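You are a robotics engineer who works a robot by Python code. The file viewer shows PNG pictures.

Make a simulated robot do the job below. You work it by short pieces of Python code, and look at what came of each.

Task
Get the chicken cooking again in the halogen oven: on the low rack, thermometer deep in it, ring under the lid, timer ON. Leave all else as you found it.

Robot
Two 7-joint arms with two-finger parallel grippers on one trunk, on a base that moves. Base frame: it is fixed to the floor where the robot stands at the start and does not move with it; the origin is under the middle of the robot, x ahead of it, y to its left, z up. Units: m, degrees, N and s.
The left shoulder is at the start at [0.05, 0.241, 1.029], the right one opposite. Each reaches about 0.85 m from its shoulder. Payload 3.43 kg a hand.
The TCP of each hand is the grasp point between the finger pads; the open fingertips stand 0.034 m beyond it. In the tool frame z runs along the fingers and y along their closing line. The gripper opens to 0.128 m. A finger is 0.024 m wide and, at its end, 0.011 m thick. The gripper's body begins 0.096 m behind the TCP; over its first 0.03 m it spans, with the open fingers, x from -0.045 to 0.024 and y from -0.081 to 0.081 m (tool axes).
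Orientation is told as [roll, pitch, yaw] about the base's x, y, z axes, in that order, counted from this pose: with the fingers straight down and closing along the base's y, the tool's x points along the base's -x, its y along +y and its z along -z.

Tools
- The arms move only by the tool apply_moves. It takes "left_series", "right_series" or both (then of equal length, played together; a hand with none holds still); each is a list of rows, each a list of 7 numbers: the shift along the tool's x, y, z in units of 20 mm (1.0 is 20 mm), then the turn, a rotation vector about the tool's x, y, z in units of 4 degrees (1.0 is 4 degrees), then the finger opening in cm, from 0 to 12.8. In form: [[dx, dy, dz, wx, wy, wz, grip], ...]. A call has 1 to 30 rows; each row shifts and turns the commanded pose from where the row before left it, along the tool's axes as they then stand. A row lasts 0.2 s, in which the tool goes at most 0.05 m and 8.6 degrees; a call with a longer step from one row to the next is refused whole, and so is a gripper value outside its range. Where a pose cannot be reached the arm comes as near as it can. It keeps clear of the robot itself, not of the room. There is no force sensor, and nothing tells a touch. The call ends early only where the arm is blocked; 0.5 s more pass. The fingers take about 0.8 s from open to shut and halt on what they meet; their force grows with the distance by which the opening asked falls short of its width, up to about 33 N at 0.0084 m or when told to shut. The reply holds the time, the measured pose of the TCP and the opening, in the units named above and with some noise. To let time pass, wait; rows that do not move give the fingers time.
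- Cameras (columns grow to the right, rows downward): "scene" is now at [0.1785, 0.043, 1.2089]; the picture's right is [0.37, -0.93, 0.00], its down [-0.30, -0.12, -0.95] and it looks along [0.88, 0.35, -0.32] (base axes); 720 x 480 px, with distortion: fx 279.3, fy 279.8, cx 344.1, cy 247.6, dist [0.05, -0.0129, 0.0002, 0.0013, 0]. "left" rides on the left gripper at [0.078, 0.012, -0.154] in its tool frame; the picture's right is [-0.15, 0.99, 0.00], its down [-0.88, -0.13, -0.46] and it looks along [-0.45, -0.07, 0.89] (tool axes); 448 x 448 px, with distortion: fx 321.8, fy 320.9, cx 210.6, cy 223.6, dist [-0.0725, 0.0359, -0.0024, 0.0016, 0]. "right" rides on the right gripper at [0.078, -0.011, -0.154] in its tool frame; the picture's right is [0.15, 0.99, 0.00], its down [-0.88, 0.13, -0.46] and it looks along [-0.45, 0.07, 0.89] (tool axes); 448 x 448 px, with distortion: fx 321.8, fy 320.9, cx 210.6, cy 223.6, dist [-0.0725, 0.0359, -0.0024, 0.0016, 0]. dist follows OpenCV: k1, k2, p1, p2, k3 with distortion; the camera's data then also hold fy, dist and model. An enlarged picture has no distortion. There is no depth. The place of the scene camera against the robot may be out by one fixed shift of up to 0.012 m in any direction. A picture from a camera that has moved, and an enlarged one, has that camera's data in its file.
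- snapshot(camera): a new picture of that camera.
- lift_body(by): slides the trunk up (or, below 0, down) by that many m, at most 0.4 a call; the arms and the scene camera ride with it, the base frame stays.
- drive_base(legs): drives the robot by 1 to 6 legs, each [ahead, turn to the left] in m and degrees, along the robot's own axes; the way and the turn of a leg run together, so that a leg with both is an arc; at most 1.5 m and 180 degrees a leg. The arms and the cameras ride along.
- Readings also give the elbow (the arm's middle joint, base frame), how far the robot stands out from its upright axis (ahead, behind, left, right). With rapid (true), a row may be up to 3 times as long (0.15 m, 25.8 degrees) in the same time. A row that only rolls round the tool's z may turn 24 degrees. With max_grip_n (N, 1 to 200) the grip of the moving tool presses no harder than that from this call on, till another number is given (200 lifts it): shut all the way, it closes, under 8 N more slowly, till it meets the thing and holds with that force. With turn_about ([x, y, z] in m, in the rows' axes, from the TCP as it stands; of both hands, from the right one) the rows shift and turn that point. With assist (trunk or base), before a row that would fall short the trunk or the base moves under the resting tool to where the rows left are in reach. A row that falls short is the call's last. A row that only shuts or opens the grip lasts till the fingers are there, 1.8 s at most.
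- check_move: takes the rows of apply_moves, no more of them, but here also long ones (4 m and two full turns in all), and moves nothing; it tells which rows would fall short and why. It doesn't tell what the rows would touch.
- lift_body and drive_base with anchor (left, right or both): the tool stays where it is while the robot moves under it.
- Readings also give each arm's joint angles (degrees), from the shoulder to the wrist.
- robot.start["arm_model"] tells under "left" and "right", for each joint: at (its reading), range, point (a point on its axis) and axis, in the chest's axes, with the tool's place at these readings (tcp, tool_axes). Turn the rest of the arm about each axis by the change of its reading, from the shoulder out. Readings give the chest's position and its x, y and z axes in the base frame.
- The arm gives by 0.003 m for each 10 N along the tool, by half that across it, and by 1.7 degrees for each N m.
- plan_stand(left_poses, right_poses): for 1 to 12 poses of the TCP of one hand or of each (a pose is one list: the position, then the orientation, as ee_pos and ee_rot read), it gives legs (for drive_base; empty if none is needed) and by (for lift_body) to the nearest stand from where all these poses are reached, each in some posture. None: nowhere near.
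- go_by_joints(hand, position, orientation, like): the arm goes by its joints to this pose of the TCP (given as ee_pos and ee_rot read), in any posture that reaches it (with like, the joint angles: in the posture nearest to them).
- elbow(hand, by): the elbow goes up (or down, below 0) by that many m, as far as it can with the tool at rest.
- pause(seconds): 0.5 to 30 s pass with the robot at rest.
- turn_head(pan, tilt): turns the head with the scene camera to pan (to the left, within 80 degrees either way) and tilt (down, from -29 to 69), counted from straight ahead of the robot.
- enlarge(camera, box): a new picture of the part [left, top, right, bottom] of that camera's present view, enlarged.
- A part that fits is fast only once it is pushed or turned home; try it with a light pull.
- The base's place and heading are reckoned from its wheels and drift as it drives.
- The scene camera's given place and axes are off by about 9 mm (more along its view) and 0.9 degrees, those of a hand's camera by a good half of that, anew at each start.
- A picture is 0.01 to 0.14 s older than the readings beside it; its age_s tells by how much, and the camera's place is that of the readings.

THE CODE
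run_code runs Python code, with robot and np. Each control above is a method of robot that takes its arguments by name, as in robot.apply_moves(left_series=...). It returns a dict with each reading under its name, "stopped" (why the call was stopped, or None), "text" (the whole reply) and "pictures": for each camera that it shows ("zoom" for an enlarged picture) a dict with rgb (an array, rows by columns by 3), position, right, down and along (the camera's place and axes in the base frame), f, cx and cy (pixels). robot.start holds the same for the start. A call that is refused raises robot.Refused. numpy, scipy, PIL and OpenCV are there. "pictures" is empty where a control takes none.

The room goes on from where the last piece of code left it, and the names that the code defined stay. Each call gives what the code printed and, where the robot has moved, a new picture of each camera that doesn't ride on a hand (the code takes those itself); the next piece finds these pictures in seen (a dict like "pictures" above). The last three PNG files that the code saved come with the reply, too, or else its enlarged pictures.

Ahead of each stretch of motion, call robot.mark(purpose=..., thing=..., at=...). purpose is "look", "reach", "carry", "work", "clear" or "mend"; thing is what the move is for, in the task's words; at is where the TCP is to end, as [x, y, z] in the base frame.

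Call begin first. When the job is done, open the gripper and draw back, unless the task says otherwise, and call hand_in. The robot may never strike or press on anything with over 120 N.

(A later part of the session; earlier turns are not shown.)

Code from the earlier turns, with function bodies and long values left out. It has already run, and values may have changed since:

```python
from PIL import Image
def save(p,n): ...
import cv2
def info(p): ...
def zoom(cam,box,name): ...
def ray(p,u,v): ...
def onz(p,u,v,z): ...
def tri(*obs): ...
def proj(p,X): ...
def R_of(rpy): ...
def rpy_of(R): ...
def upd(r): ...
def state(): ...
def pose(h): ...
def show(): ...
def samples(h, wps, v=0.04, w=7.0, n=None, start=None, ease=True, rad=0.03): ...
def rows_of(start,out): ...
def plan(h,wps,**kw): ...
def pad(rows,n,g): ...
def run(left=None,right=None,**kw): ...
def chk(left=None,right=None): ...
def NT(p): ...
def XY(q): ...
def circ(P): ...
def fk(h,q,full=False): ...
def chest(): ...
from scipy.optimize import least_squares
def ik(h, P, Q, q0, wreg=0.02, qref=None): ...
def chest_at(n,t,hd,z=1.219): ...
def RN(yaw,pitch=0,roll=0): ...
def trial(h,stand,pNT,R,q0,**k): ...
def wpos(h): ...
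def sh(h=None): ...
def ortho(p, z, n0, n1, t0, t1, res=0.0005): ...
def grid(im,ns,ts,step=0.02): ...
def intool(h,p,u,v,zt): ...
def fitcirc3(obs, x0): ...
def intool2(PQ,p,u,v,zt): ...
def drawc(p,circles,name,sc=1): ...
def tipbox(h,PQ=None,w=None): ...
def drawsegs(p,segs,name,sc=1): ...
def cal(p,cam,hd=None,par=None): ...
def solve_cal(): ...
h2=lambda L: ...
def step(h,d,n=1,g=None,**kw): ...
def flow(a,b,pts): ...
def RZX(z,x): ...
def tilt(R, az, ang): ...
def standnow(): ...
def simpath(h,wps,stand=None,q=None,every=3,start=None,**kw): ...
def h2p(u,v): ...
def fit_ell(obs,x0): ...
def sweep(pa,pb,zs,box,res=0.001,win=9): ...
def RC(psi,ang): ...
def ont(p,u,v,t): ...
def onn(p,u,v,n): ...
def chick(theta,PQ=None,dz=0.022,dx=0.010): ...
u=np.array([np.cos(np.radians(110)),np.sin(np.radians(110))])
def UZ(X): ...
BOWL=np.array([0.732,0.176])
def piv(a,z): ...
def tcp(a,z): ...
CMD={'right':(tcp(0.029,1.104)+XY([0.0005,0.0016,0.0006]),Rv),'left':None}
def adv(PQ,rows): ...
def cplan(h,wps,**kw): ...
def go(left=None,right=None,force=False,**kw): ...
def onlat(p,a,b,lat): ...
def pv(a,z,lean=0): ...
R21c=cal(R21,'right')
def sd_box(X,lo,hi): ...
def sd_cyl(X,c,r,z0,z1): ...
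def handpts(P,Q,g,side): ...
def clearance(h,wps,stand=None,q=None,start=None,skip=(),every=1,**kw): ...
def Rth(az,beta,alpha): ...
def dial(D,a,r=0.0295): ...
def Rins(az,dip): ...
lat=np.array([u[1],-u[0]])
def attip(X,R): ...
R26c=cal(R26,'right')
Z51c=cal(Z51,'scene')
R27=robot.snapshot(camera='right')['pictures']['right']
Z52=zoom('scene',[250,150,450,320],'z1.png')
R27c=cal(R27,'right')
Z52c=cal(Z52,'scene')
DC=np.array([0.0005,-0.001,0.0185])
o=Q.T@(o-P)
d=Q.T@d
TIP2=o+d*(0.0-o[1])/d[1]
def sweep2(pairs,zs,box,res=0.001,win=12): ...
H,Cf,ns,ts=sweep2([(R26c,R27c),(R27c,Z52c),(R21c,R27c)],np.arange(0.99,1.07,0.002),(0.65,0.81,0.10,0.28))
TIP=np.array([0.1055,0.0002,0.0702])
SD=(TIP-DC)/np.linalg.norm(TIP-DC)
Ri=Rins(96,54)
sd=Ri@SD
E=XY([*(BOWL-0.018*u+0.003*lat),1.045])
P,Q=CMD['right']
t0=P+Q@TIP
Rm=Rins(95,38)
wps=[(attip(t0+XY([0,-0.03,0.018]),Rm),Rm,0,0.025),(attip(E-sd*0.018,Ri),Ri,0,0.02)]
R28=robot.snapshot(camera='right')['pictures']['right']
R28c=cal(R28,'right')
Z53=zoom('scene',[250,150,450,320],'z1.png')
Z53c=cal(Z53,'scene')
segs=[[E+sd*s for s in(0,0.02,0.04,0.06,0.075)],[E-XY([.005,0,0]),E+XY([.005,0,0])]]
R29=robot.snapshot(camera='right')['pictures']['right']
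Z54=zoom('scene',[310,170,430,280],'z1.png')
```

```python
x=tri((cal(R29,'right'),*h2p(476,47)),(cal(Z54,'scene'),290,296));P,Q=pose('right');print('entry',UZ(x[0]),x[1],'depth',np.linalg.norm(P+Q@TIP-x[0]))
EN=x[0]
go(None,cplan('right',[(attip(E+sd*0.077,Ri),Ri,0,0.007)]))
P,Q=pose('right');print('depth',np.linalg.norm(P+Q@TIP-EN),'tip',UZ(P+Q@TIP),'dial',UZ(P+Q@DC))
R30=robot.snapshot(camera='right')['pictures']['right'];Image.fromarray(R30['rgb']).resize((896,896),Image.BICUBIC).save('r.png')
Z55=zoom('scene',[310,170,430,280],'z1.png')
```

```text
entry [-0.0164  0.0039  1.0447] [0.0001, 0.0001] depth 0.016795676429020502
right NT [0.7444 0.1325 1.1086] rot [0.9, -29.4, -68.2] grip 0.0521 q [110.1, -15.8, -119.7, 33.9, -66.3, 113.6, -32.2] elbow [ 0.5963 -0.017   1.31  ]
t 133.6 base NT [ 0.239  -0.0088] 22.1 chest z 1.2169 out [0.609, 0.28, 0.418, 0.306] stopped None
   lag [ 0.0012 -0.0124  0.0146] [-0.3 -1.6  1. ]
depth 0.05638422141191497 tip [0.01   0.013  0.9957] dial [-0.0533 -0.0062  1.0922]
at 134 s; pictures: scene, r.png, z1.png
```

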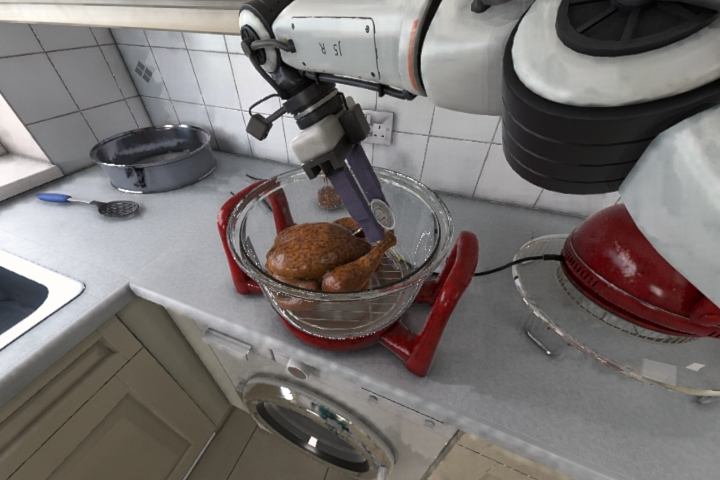

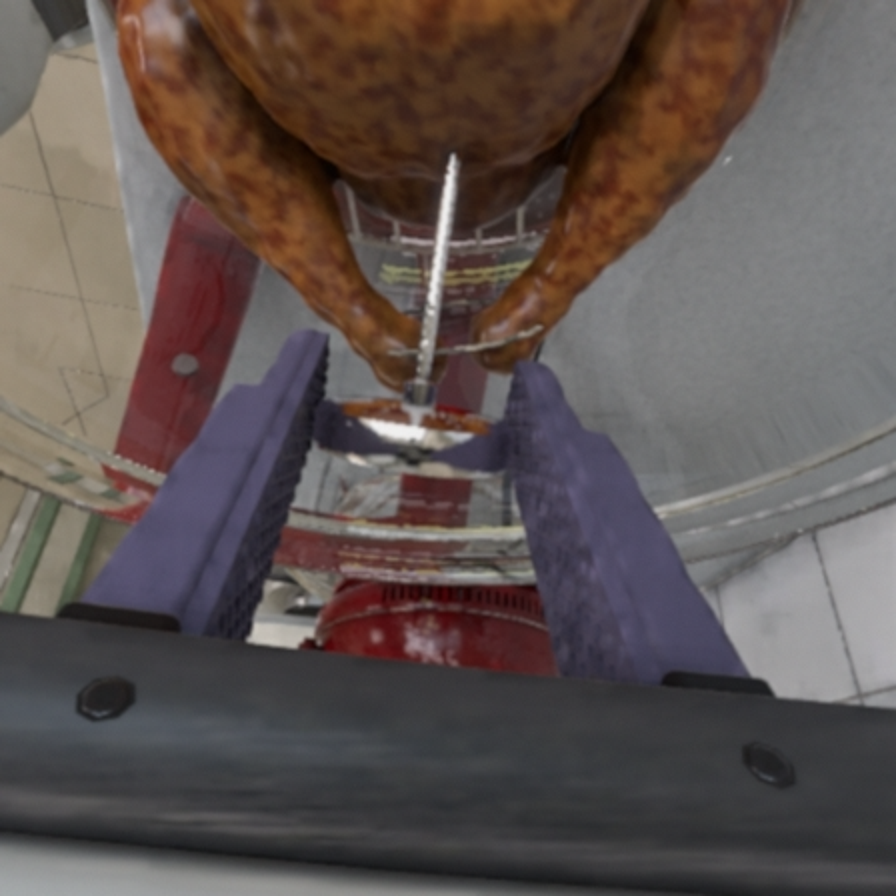

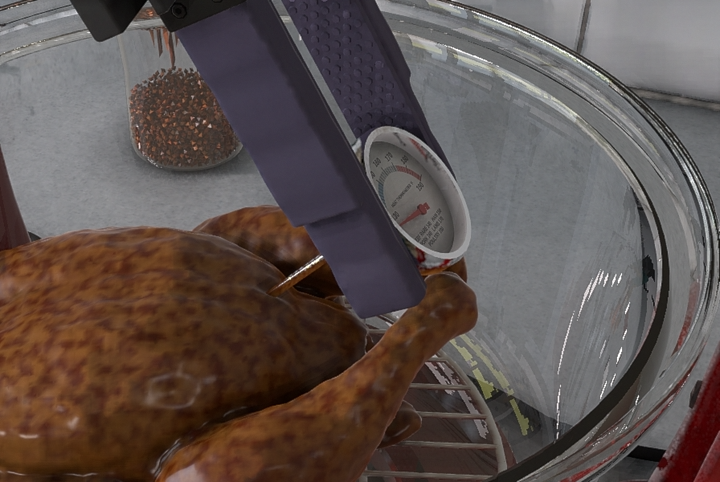

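```python
robot.mark(purpose='mend',thing='thermometer',at=attip(E+sd*0.055,Ri).tolist())
go(None,cplan('right',[(attip(E+sd*0.054,Ri),Ri,0,0.012)],ease=False),force=True)
R31=robot.snapshot(camera='right')['pictures']['right'];Image.fromarray(R31['rgb']).resize((896,896),Image.BICUBIC).save('r.png')
Z56=zoom('scene',[310,170,430,280],'z1.png')
Z57=zoom('scene',[220,150,480,380],'z2.png')
```

```text
right NT [0.7448 0.1292 1.1161] rot [0.4, -28.4, -67.5] grip 0.0516 q [112.2, -12.9, -118.5, 38.8, -65.3, 112.7, -30.9] elbow [ 0.6046 -0.0306  1.3172]
t 134.8 base NT [ 0.2389 -0.0087] 22.1 chest z 1.2163 out [0.608, 0.28, 0.419, 0.302] stopped None
   lag [ 0.0005 -0.0023  0.0035] [-0.2 -0.6  0.4]
at 135 s; pictures: scene, r.png, z1.png, z2.png
```

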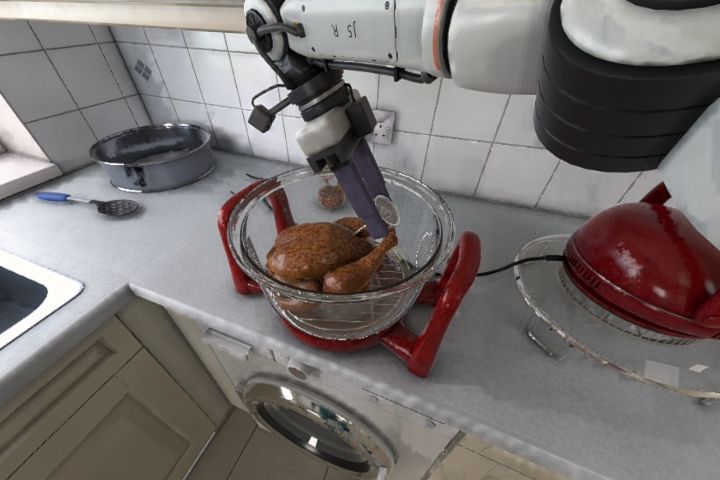

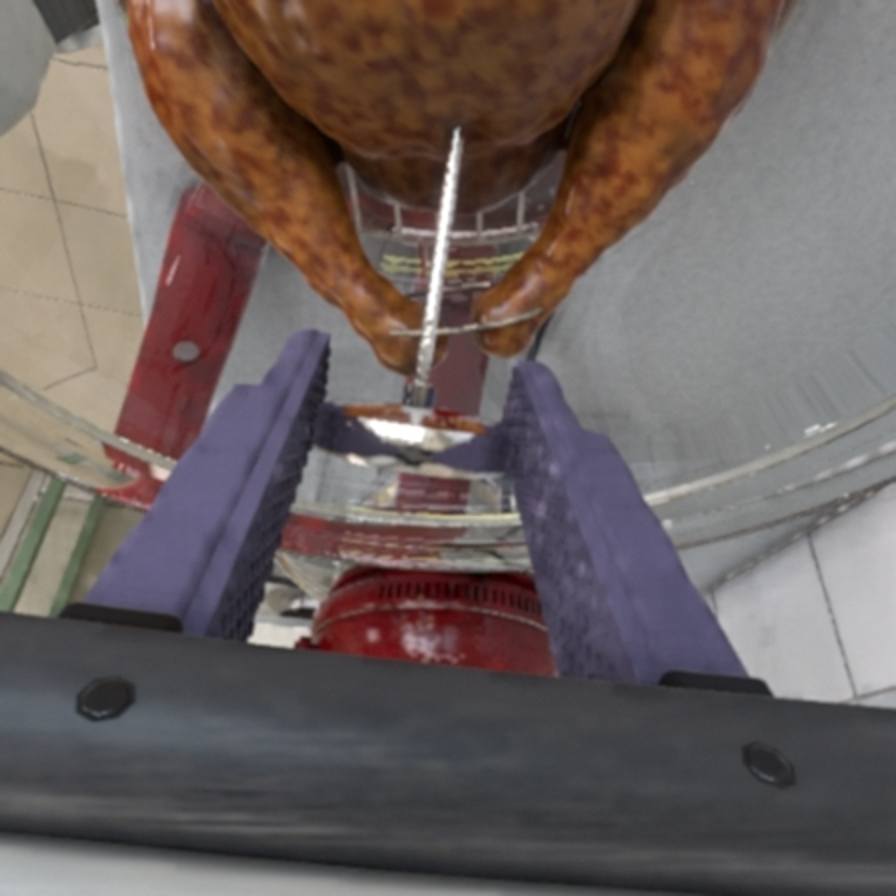

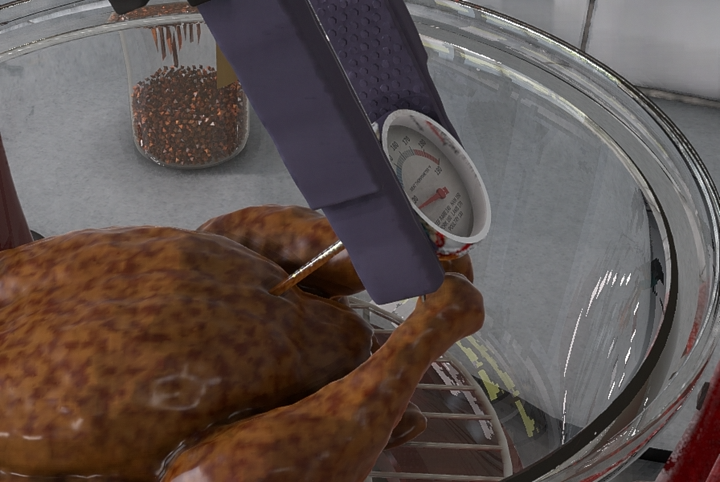

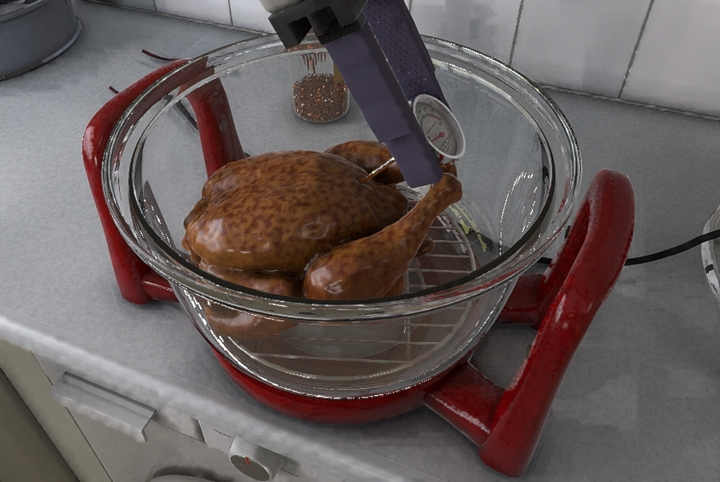

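```python
P,Q=pose('right');R31c=cal(R31,'right');Z56c=cal(Z56,'scene')
x=tri((R31c,*h2p(458,127)),(Z56c,273,294));EN2=x[0];print('entry',UZ(EN2),x[1],'tool',Q.T@(EN2-P))
def iny(p,a,b,y=0.0,PQ=None):
    P,Q=PQ or pose('right');o,d=ray(p,a,b);o=Q.T@(o-P);d=Q.T@d;return o+d*(y-o[1])/d[1]
hub=iny(Z56c,443,193,-0.0005);s1=iny(Z56c,341,245,-0.0005);s0=iny(Z56c,273,294,-0.0005);print('hub',hub,'stem',s1,s0)
dv=(s0-hub)/np.linalg.norm(s0-hub);print(dv,np.degrees(np.arctan2(dv[0],dv[2])),'hub-entry',np.linalg.norm(s0-hub),'dip',np.degrees(np.arcsin(-(Q@dv)[2])))
PQ30=(XY([0.7444,0.1325,1.1086]),R_of([0.9,-29.4,-68.2]));Z55c=cal(Z55,'scene')
hub0=iny(Z55c,423,209,-0.0005,PQ30);s00=iny(Z55c,269,294,-0.0005,PQ30);print(hub0,s00,np.linalg.norm(s00-hub0))
print('leg',onlat(Z56c,457,300,-0.02),'before',onlat(cal(Z54,'scene'),482,311,-0.02))
print('neck',onlat(cal(Z57,'scene'),183,243,-0.015),'before',onlat(Z51c,136,325,-0.015))
```

```text
entry [-0.01    0.007   1.0428] [0.0003, 0.0003] tool [0.0699 0.0007 0.0456]
hub [-0.0109 -0.0005  0.0218] stem [ 0.033  -0.0005  0.0314] [ 0.0688 -0.0005  0.0447]
[0.9612 0.     0.2758] 73.99049741144219 hub-entry 0.08290574941849407 dip 44.409028404288655
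[-0.0103 -0.0005  0.0217] [ 0.063  -0.0005  0.0392] 0.07530197384742911
leg [-0.0754 -0.02    1.0639] before [-0.0845 -0.02    1.0591]
neck [ 0.1362 -0.015   0.9939] before [ 0.1268 -0.015   0.9975]
at 135 s; pictures: none, as the robot has not moved
```

```python
P,Q=CMD['right'];v=-SD*0.004/0.02
go(None,[[*map(float,v),0,0,0,7.2],[0,0,0,0,0,0,7.2],[0,0,0,0,0,0,7.2]],force=True)
R32=robot.snapshot(camera='right')['pictures']['right'];Image.fromarray(R32['rgb']).resize((896,896),Image.BICUBIC).save('r.png')
Z58=zoom('scene',[310,170,430,280],'z1.png')
```

```text
right NT [0.7435 0.1287 1.1178] rot [0.1, -28.0, -67.1] grip 0.0719 q [112.6, -12.4, -118.1, 39.4, -64.9, 112.6, -30.9] elbow [ 0.6032 -0.0307  1.3249]
t 135.4 base NT [ 0.2388 -0.0087] 22.1 chest z 1.2156 out [0.607, 0.28, 0.419, 0.301] stopped None
   lag [-0.001  -0.0004  0.002 ] [-0.1 -0.2  0.1]
at 136 s; pictures: scene, r.png, z1.png
```

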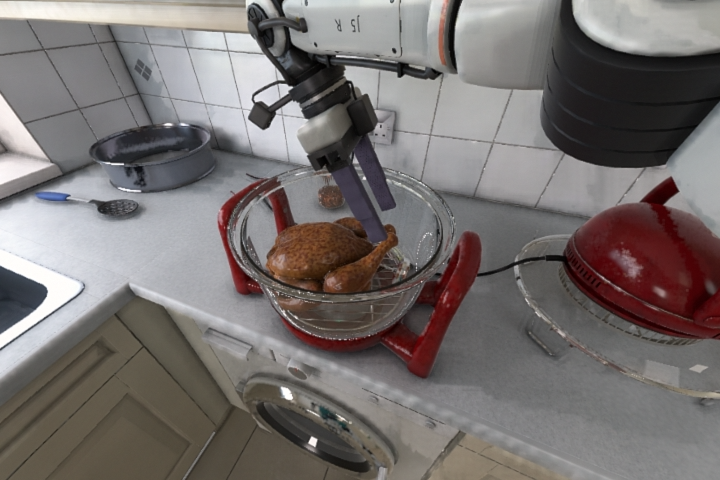

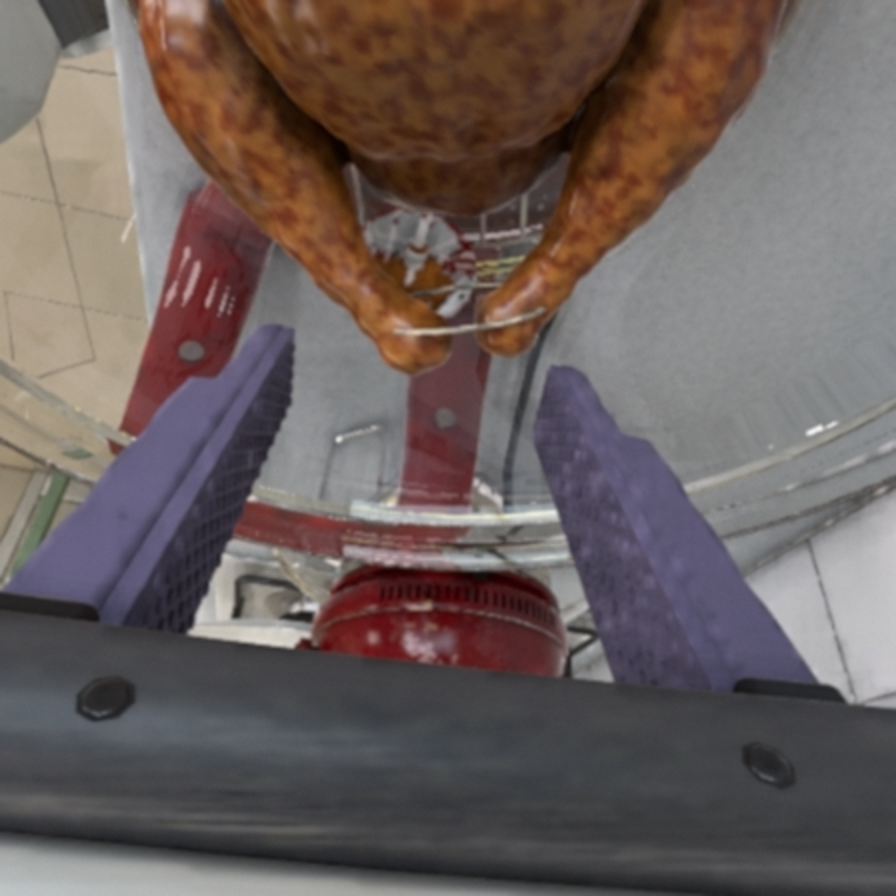

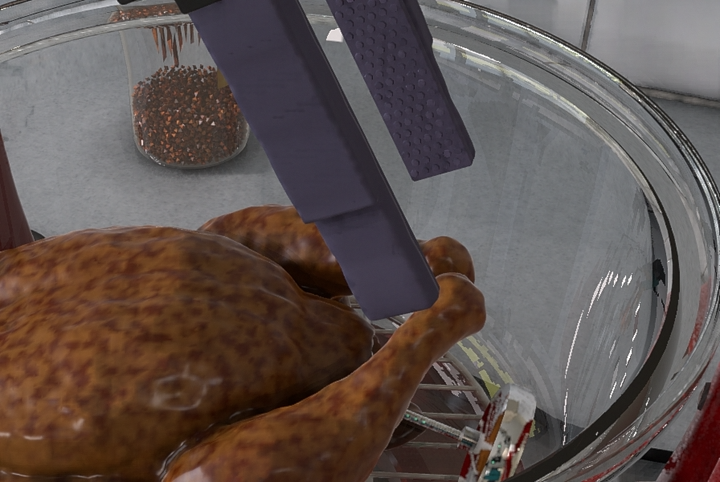

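```python
Z59=zoom('scene',[350,220,450,310],'z1.png')
RZ32=zoom('right',[150,70,290,210],'z2.png')
```

```text
at 136 s; pictures: z1.png, z2.png
```

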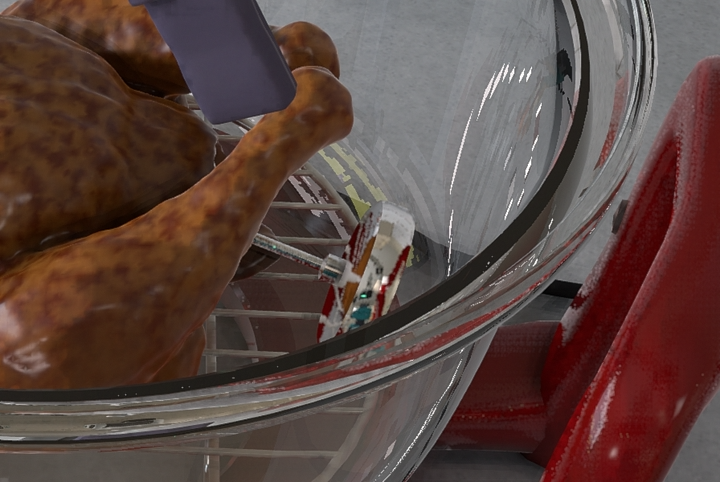

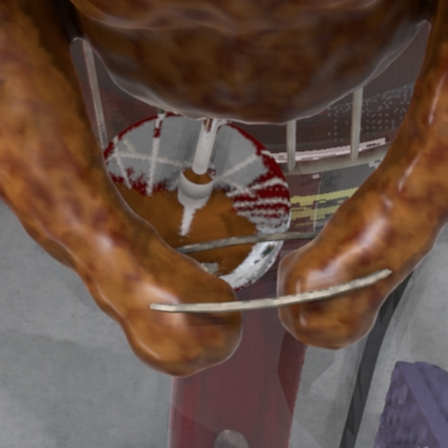

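```python
Z59c=cal(Z59,'scene');RZ32c=cal(RZ32,'right')
x=tri((RZ32c,195,188),(Z59c,335,268));CO=x[0];print('collar',UZ(CO),NT(CO),x[1])
def linefrom(p1,a1,b1,p2,a2,b2):
    n1=np.cross(ray(p1,*a1)[1],ray(p1,*b1)[1]);n2=np.cross(ray(p2,*a2)[1],ray(p2,*b2)[1]);d=np.cross(n1,n2);return d/np.linalg.norm(d)
dv=linefrom(RZ32c,(199,168),(210,122),Z59c,(323,264),(252,238));dv*=np.sign(NT(dv)[1]);print('dir',NT(dv),np.degrees(np.arctan2(NT(dv)[1],NT(dv)[0])),np.degrees(np.arcsin(dv[2])))
D=CO-dv*0.012;print('dial',UZ(D),NT(D),'tip',UZ(D+dv*0.117))
drawsegs(Z59c,dial(D,dv,0.027),'z1.png');drawsegs(RZ32c,dial(D,dv,0.027),'z2.png',2)
for nm,a_,b_ in [('near leg',(190,335),(320,105)),('far leg',(330,310),(305,55))]:
    x=tri((RZ32c,*a_),(Z59c,*b_));print(nm,UZ(x[0]),NT(x[0]),x[1])
```

```text
collar [-0.0893 -0.0175  0.9927] [0.7461 0.086  0.9927] [0.0013, 0.0013]
dir [-0.0564  0.9815  0.1831] 93.29073846730955 10.549390983785894
dial [-0.1006 -0.0209  0.9905] [0.7467 0.0743 0.9905] tip [0.0095 0.0121 1.0119]
near leg [-0.0779 -0.0128  1.0572] [0.7466 0.0985 1.0572] [0.0013, 0.0013]
far leg [-0.0767  0.0175  1.0521] [0.7747 0.1099 1.0521] [0.0013, 0.0013]
at 136 s; pictures: z1.png, z2.png
```

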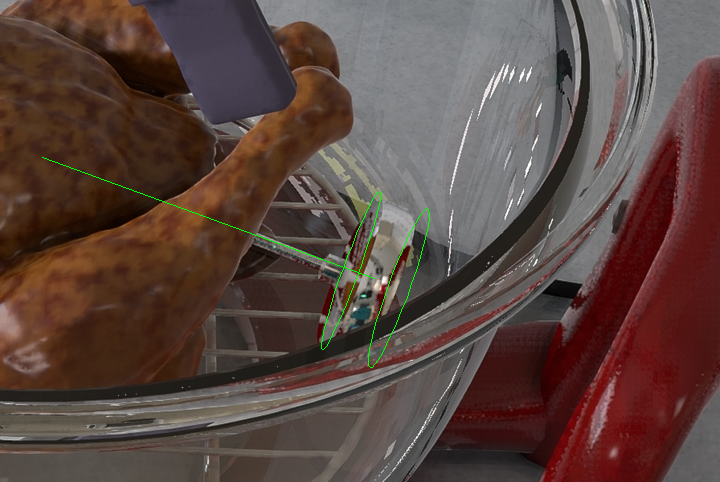

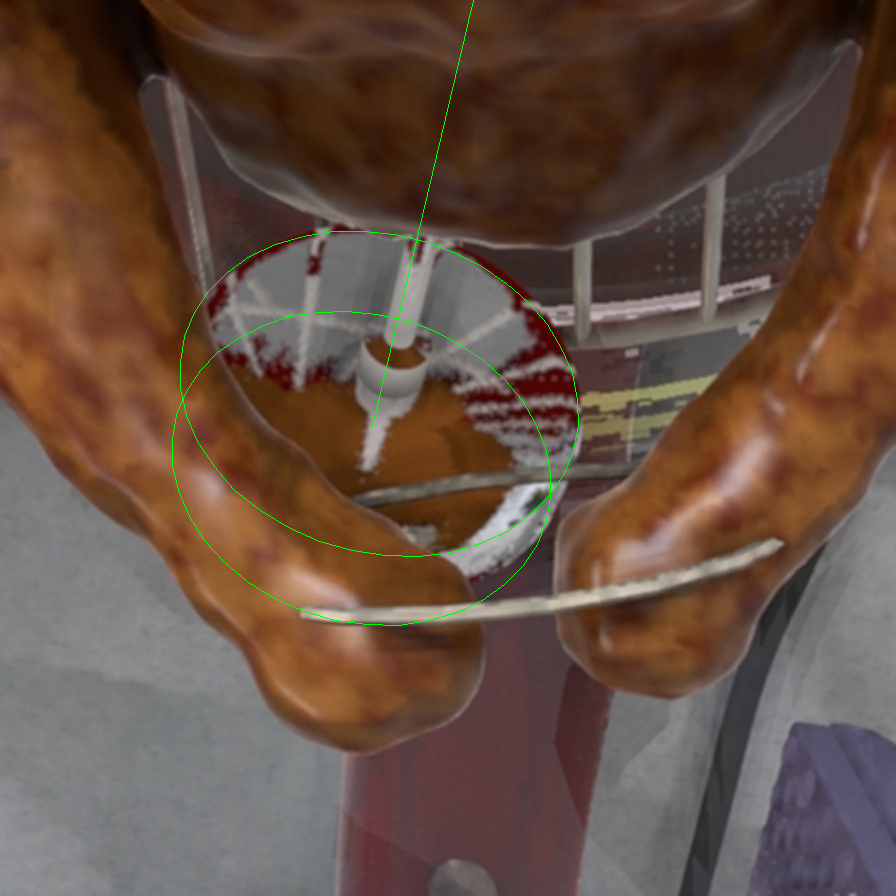

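```python
D=D+dv*0.002
Rr=tilt(RN(93+180),93,-4)
robot.mark(purpose='mend',thing='thermometer',at=(D-Rr[:,2]*0.027).tolist())
wps=[(D-Rr[:,2]*0.13,Rr,6.8)]
clearance('right',wps+[(D-Rr[:,2]*0.027,Rr,6.8)],skip=('bowl',),v=0.025,w=6)
go(None,cplan('right',wps,v=0.025,w=6))
R33=robot.snapshot(camera='right')['pictures']['right'];R33c=cal(R33,'right')
RZ33=zoom('right',[110,60,330,280],'z1.png');RZ33c=cal(RZ33,'right')
segs=dial(D,dv,0.027)+tipbox('right',(D-Rr[:,2]*0.027,Rr),0.068)
drawsegs(RZ33c,segs,'z1.png',2)
Z60=zoom('scene',[350,200,460,310],'z2.png');drawsegs(cal(Z60,'scene'),segs,'z2.png')
```

```text
0 [0.745 0.124 1.116] q [ 114   -8 -117   46  -64  109  -28] e0.000 el [ 0.61 -0.05  1.33] hand cupboard 0.067 arm cupboard 0.109
1 [0.745 0.114 1.118] q [ 117    0 -114   56  -62  104  -24] e0.000 el [ 0.63 -0.09  1.35] hand handleR 0.061 arm cupknob 0.100
2 [0.745 0.103 1.119] q [ 118    6 -113   64  -62   99  -21] e0.000 el [ 0.64 -0.12  1.35] hand handleR 0.054 arm cupknob 0.084
3 [0.746 0.093 1.12 ] q [ 119   13 -111   71  -61   95  -19] e0.000 el [ 0.65 -0.16  1.36] hand handleR 0.047 arm cupknob 0.067
4 [0.746 0.085 1.114] q [ 119   18 -111   77  -62   91  -18] e0.000 el [ 0.65 -0.18  1.36] hand handleR 0.039 arm cupknob 0.058
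5 [0.746 0.083 1.091] q [ 118   18 -112   79  -63   88  -17] e0.000 el [ 0.66 -0.19  1.35] hand handleR 0.036 arm cupknob 0.061
6 [0.746 0.082 1.067] q [ 116   19 -113   81  -65   85  -16] e0.000 el [ 0.66 -0.19  1.34] hand handleR 0.033 arm cupknob 0.069
7 [0.746 0.08  1.044] q [ 114   19 -114   82  -66   83  -15] e0.000 el [ 0.66 -0.19  1.33] hand handleR 0.032 arm cupknob 0.079
8 [0.747 0.079 1.026] q [ 112   20 -115   83  -67   81  -15] e0.000 el [ 0.67 -0.19  1.32] hand handleR 0.030 arm cupknob 0.088
9 [0.747 0.078 1.018] q [ 112   20 -115   83  -68   80  -15] e0.000 el [ 0.67 -0.19  1.32] hand handleR 0.030 arm cupknob 0.092
right NT [0.7456 0.087  1.123 ] rot [0.1, -4.0, -69.8] grip 0.0689 q [120.8, 16.5, -112.1, 75.4, -59.7, 90.5, -18.9] elbow [ 0.6462 -0.1832  1.3655]
t 137.3 base NT [ 0.2389 -0.0088] 22.1 chest z 1.2156 out [0.578, 0.28, 0.419, 0.384] stopped None
   lag [-0.0005  0.0017  0.0025] [-0.1  0.  -0.2]
at 137 s; pictures: scene, z1.png, z2.png
```

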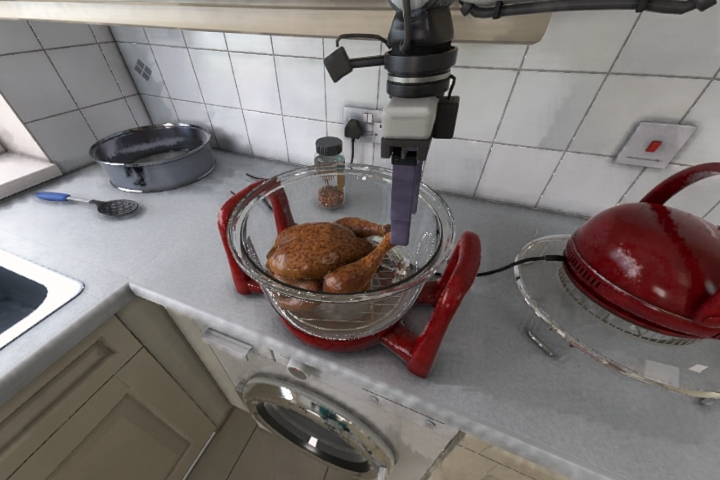

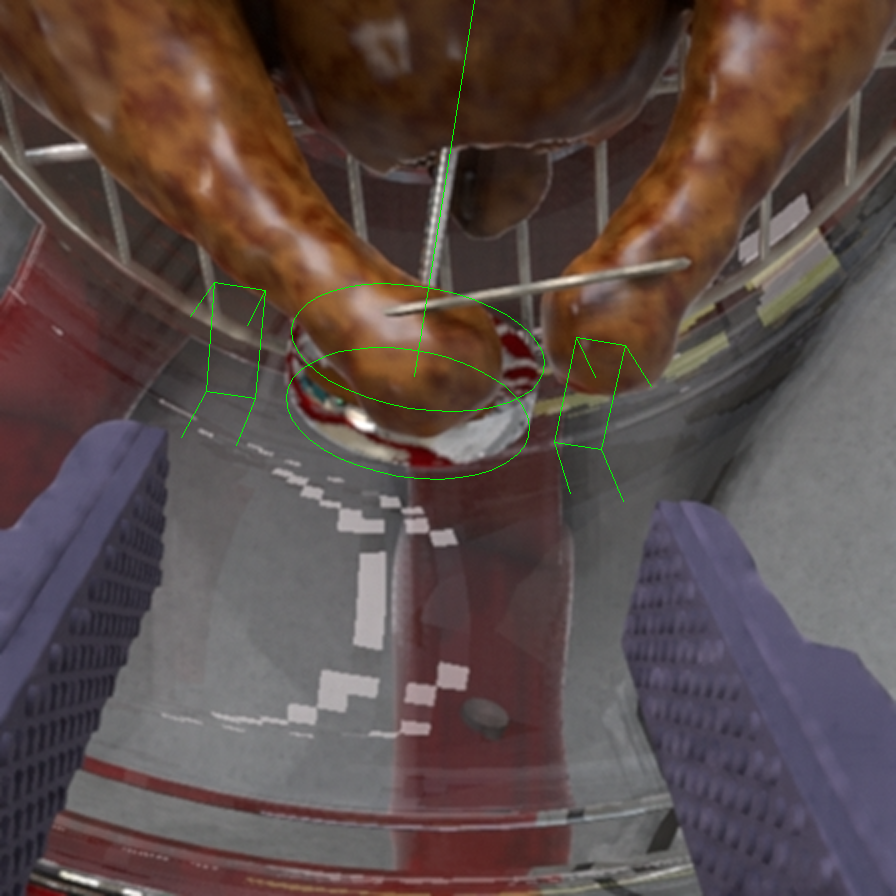

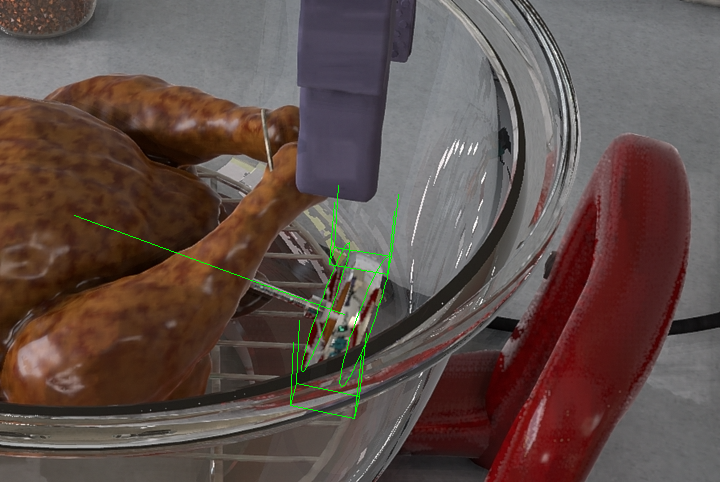

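```python
G=D-Rr[:,2]*0.025+XY([0,-0.002,0])
go(None,cplan('right',[(G-Rr[:,2]*0.07+XY([0,-0.002,0]),Rr,6.8,0.02),(G,Rr,6.8,0.013)]))
Z61=zoom('scene',[350,200,460,310],'z2.png')
if np.linalg.norm(pose('right')[0]-CMD['right'][0])<0.005:
    go(None,[[0,0,0,0,0,0,0]],force=True,max_grip_n=25)
RZ34=zoom('right',[110,60,330,280],'z1.png')
Z62=zoom('scene',[350,200,460,310],'z3.png')
```

```text
right NT [0.747  0.075  1.0169] rot [-0.1, -4.3, -69.8] grip 0.0689 q [112.1, 19.2, -116.2, 83.0, -67.3, 79.4, -15.0] elbow [ 0.6642 -0.189   1.3197]
t 139.3 base NT [ 0.2389 -0.0088] 22.1 chest z 1.2156 out [0.576, 0.28, 0.419, 0.398] stopped None
   lag [ 0.0004 -0.001   0.0011] [ 0.1 -0.3 -0.2]
right NT [0.747  0.0749 1.0169] rot [-0.1, -4.3, -69.8] grip 0.0522 q [112.1, 19.2, -116.2, 83.0, -67.3, 79.4, -15.0] elbow [ 0.6642 -0.189   1.3197]
t 140.5 base NT [ 0.2389 -0.0088] 22.1 chest z 1.2156 out [0.576, 0.28, 0.419, 0.398] stopped None
   lag [ 0.0005 -0.0011  0.0011] [ 0.1 -0.3 -0.2]
at 141 s; pictures: scene, z2.png, z1.png, z3.png
```

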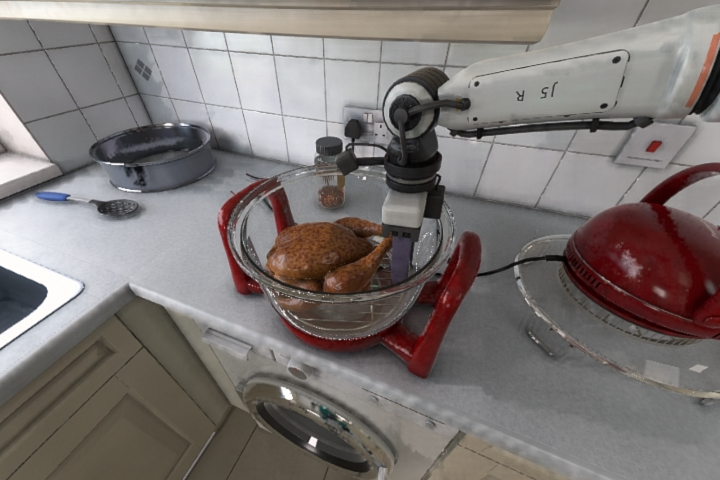

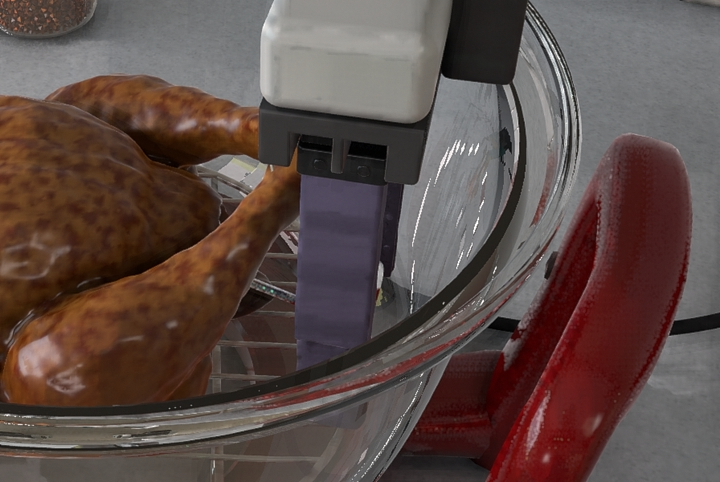

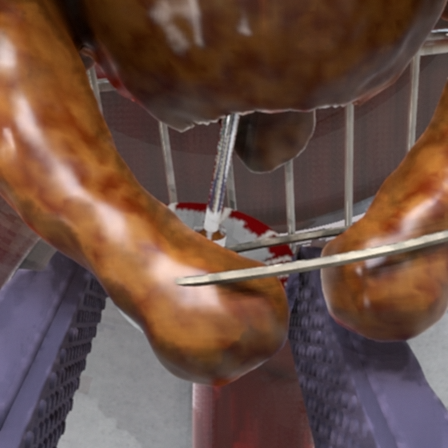

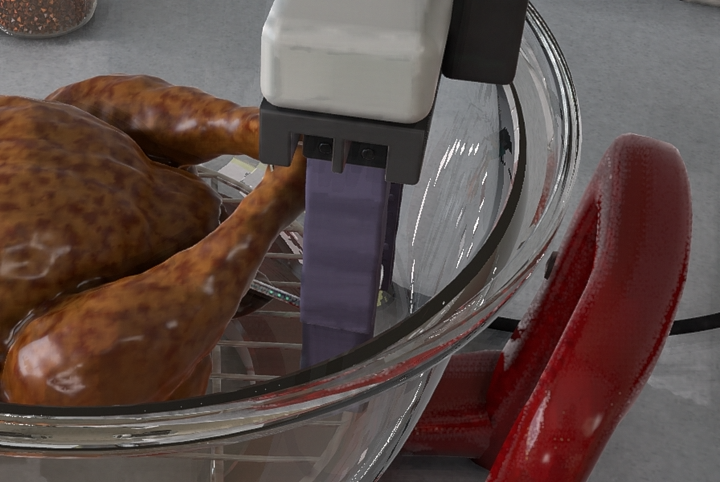

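```python
P,Q=CMD['right']
wps=[(P+XY([0.003,-0.008,0.012]),Q,0,0.006),(P+XY([0.012,-0.008,0.035]),Q,0,0.008)]
go(None,cplan('right',wps),max_grip_n=33)
RZ35=zoom('right',[110,20,330,280],'z1.png')
Z63=zoom('scene',[320,180,460,310],'z2.png')
```

```text
right NT [0.7566 0.0682 1.051 ] rot [-0.4, -4.7, -68.9] grip 0.0518 q [115.0, 19.8, -115.6, 80.6, -64.8, 83.4, -19.0] elbow [ 0.6609 -0.1937  1.3339]
t 142.5 base NT [ 0.2389 -0.0088] 22.1 chest z 1.2178 out [0.583, 0.28, 0.419, 0.401] stopped None
   lag [-0.002   0.0002  0.0002] [ 0.3 -0.7 -1.1]
at 143 s; pictures: scene, z1.png, z2.png
```

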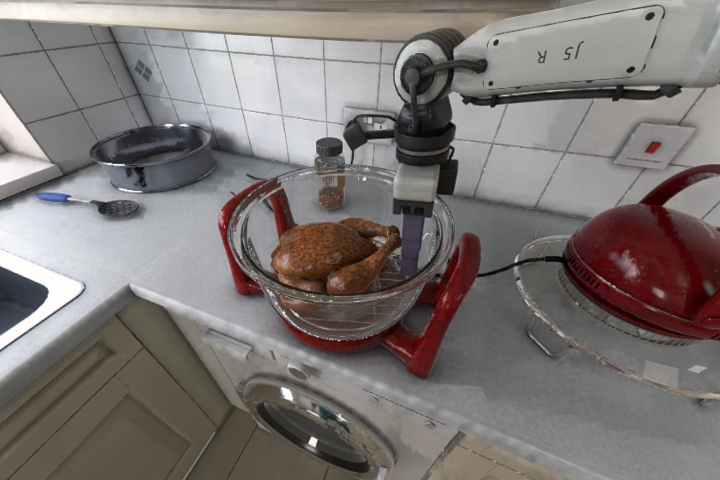

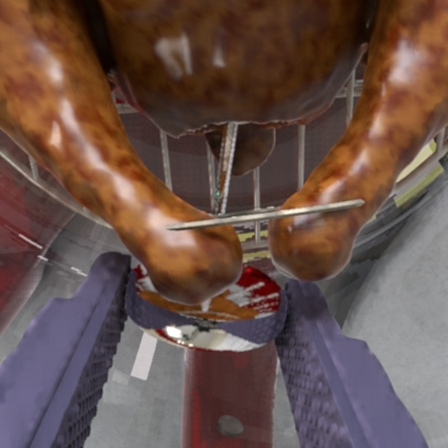

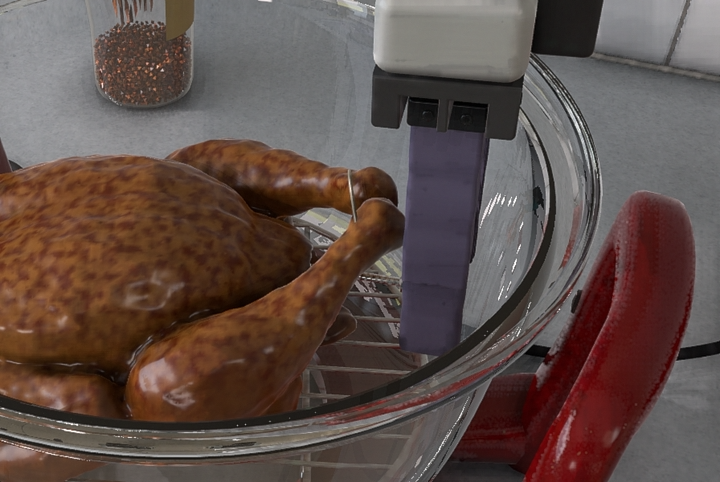

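```python
P,Q=pose('right');RZ35c=cal(RZ35,'right');Z63c=cal(Z63,'scene')
x=tri((RZ35c,195,275),(Z63c,383,226));print('near leg',UZ(x[0]),x[1])
DC=np.array([0.0,0,0.026]);Dn=P+Q@DC;print('dial',UZ(Dn),NT(Dn))
T=D+dv*0.115-XY([*(0.0075*u),0]);print('T',UZ(T),np.linalg.norm(T-Dn))
print('stem y',intool('right',RZ35c,233,122,0.03))
hz=(Dn-T);d0=np.degrees(np.arcsin(hz[2]/np.linalg.norm(hz)));hz[2]=0;hz/=np.linalg.norm(hz);print('dip',d0,'az',np.degrees(np.arctan2(*NT(-hz)[[1,0]])))
Rrad=np.linalg.norm(T-Dn)
az0=np.degrees(np.arctan2(*NT(-hz)[[1,0]]))
wps=[]
for dd in (15,25,35,45,55,65,75):
    R_=tilt(RN(az0+180),az0,-4+4*dd/75);wps.append((T+(Rrad+0.001)*(hz*np.cos(np.radians(dd))+np.array([0,0,np.sin(np.radians(dd))]))-R_@DC,R_,0,0.013))
go(None,cplan('right',wps))
RZ36=zoom('right',[110,20,330,280],'z1.png')
Z64=zoom('scene',[290,150,440,300],'z2.png')
```

```text
near leg [-0.0834 -0.0149  1.0574] [0.001, 0.001]
dial [-0.1117 -0.0145  1.0251] [0.7566 0.066  1.0251]
T [0.002  0.0121 1.0119] 0.1175821676385223
stem y [ 0.059  -0.0025  0.03  ]
dip 6.43500325529338 az 96.80990350462426
right NT [0.7466 0.1499 1.1575] rot [0.1, -0.8, -66.0] grip 0.0518 q [118.8, 6.2, -107.2, 59.4, -59.2, 94.3, -25.0] elbow [ 0.6377 -0.1262  1.3633]
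t 145.4 base NT [ 0.2389 -0.0088] 22.1 chest z 1.2184 out [0.599, 0.28, 0.419, 0.327] stopped None
   lag [ 0.0003 -0.0017  0.005 ] [-0.1 -0.8 -0.2]
at 145 s; pictures: scene, z1.png, z2.png
```

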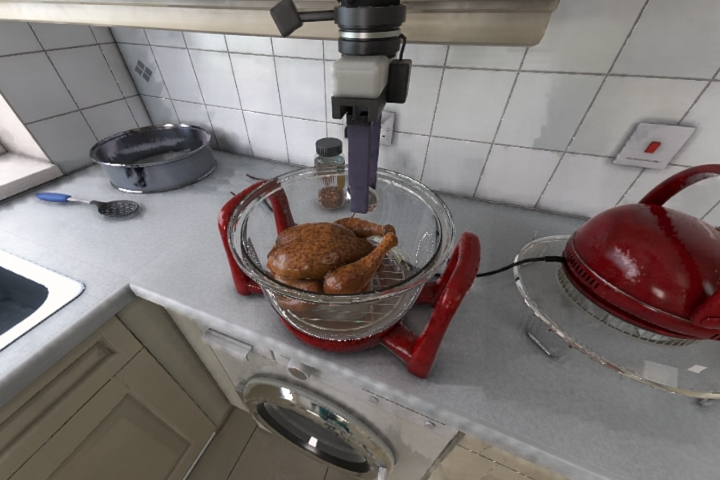

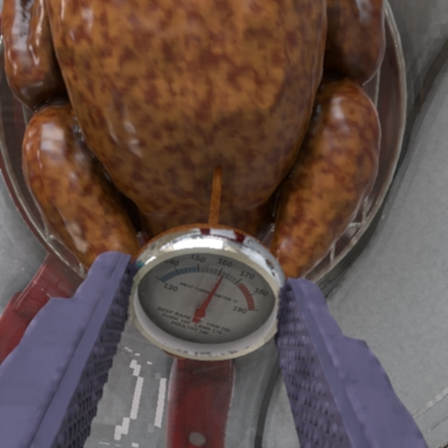

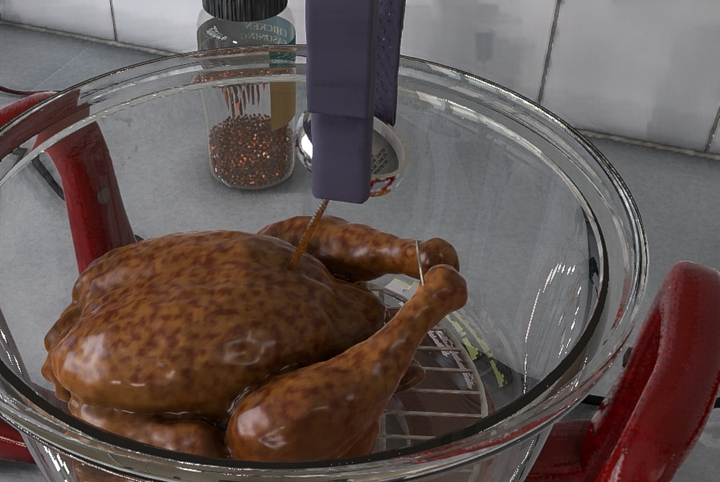

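```python
P,Q=pose('right');RZ36c=cal(RZ36,'right');Z64c=cal(Z64,'scene')
x=tri((RZ36c,218,166),(Z64c,291,268));EN3=x[0];print('entry',UZ(EN3),x[1],'tool',Q.T@(EN3-P))
dv3=linefrom(RZ36c,(218,166),(213,224),Z64c,(291,268),(326,201));dv3*=-np.sign(dv3[2]);print('dir',NT(dv3),'dip',np.degrees(np.arcsin(-dv3[2])),Q.T@dv3)
hub=iny(RZ36c,200,316,-0.0012);print('hub?',hub)
# dial centre from its rim in the hand picture
def fit_dial(p,pts,ax,X0,r=0.0268):
    b=np.cross(ax,[1,0,0.]);b/=np.linalg.norm(b);c=np.cross(ax,b)
    def f(X):
        o_=[]
        for a_,b_ in pts:
            o,d=ray(p,a_,b_);Y=o+d*((X-o)@ax)/(d@ax);o_.append(np.linalg.norm(Y-X)-r)
        return np.array(o_)*1000
    s=least_squares(f,X0,x_scale=0.001);return s.x,s.fun
Fc,res=fit_dial(RZ36c,[(133,290),(150,257),(185,240),(225,240),(265,260),(283,300),(270,335),(230,357),(185,358),(148,335)],dv3,P+Q@DC);print('face',Q.T@(Fc-P),res.round(1),'face-entry',np.linalg.norm(Fc-EN3))
print('tip',UZ(Fc+dv3*0.122))
x=tri((RZ36c,200,316),(Z64c,440,285));
print('leg',onlat(Z64c,441,288,-0.014))
Za=Z64
P0,Q0=CMD['right']
go(None,cplan('right',[(P0-dv3*0.012,Q0,0,0.004)],ease=False),force=True)
RZ37=zoom('right',[110,20,330,280],'z1.png')
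Z65=zoom('scene',[290,150,440,300],'z2.png')
print('chicken flow',flow(Z64,Z65,[(150,300),(230,330),(120,380),(441,288),(300,410)]))
```

```text
entry [0.0015 0.0121 1.0483] [0.0006, 0.0006] tool [ 0.0334 -0.0001  0.1087]
dir [-0.04    0.3647 -0.9302] dip 68.47377436554811 [0.3798 0.0032 0.925 ]
hub? [-0.0113 -0.0012  0.0452]
face [ 0.0016 -0.0005  0.0247] [-2.  -0.3  0.9  1.3  0.4 -1.5 -1.1  0.5  2.  -0.6] face-entry 0.08988161081276848
tip [0.0152 0.0153 1.0193]
leg [-0.0737 -0.014   1.0584]
right NT [0.7468 0.1477 1.1622] rot [0.0, -0.6, -66.0] grip 0.0518 q [119.4, 6.7, -106.8, 59.6, -59.0, 94.9, -25.2] elbow [ 0.6353 -0.1304  1.3665]
t 146.5 base NT [ 0.2389 -0.0088] 22.1 chest z 1.2186 out [0.599, 0.28, 0.419, 0.33] stopped None
   lag [-0.      0.0005 -0.0014] [-0.  -0.6 -0.2]
chicken flow [[0.10000000149011612, 0.30000001192092896], [0.5, 0.5], [0.0, 0.5], [1.399999976158142, 0.699999988079071], [0.4000000059604645, 0.8999999761581421]]
at 146 s; pictures: scene, z1.png, z2.png
```

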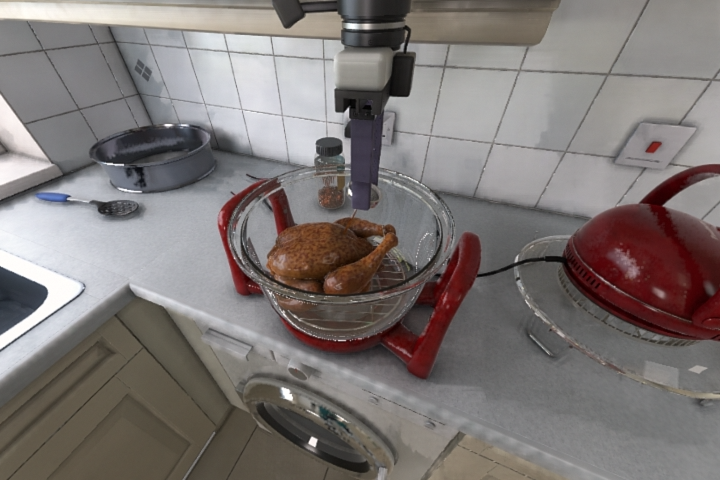

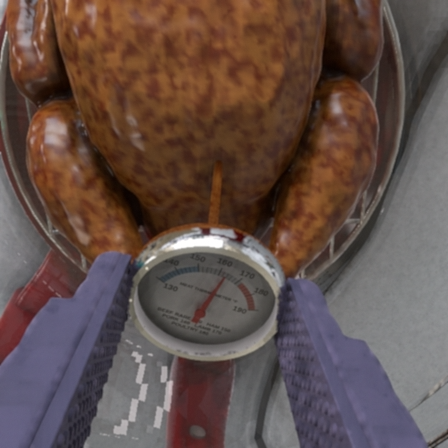

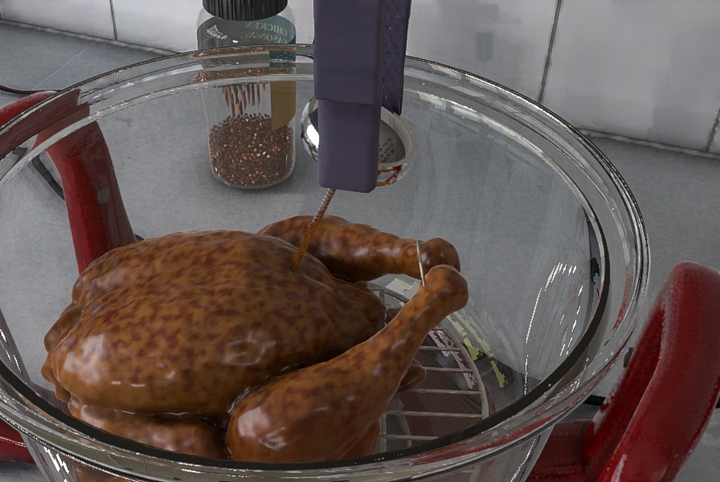

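```python
P0,Q0=CMD['right']
go(None,cplan('right',[(P0-dv3*0.016,Q0,0,0.004)],ease=False),force=True)
RZ38=zoom('right',[110,20,330,280],'z1.png')
Z66=zoom('scene',[290,150,440,300],'z2.png')
print('chicken flow',flow(Z64,Z66,[(150,300),(230,330),(120,380),(441,288),(300,410)]))
```

```text
right NT [0.7463 0.1409 1.1809] rot [-0.1, -0.6, -66.0] grip 0.0518 q [121.4, 6.8, -107.4, 58.2, -57.2, 96.7, -26.6] elbow [ 0.6301 -0.1293  1.3749]
t 147.9 base NT [ 0.2389 -0.0088] 22.1 chest z 1.217 out [0.597, 0.28, 0.419, 0.331] stopped None
   lag [-0.0012 -0.0005  0.0024] [ 0.1 -0.6 -0.2]
chicken flow [[-0.10000000149011612, -1.600000023841858], [-0.4000000059604645, -0.8999999761581421], [-1.399999976158142, -1.5], [2.0, 1.0], [-0.800000011920929, 0.20000000298023224]]
at 148 s; pictures: scene, z1.png, z2.png
```

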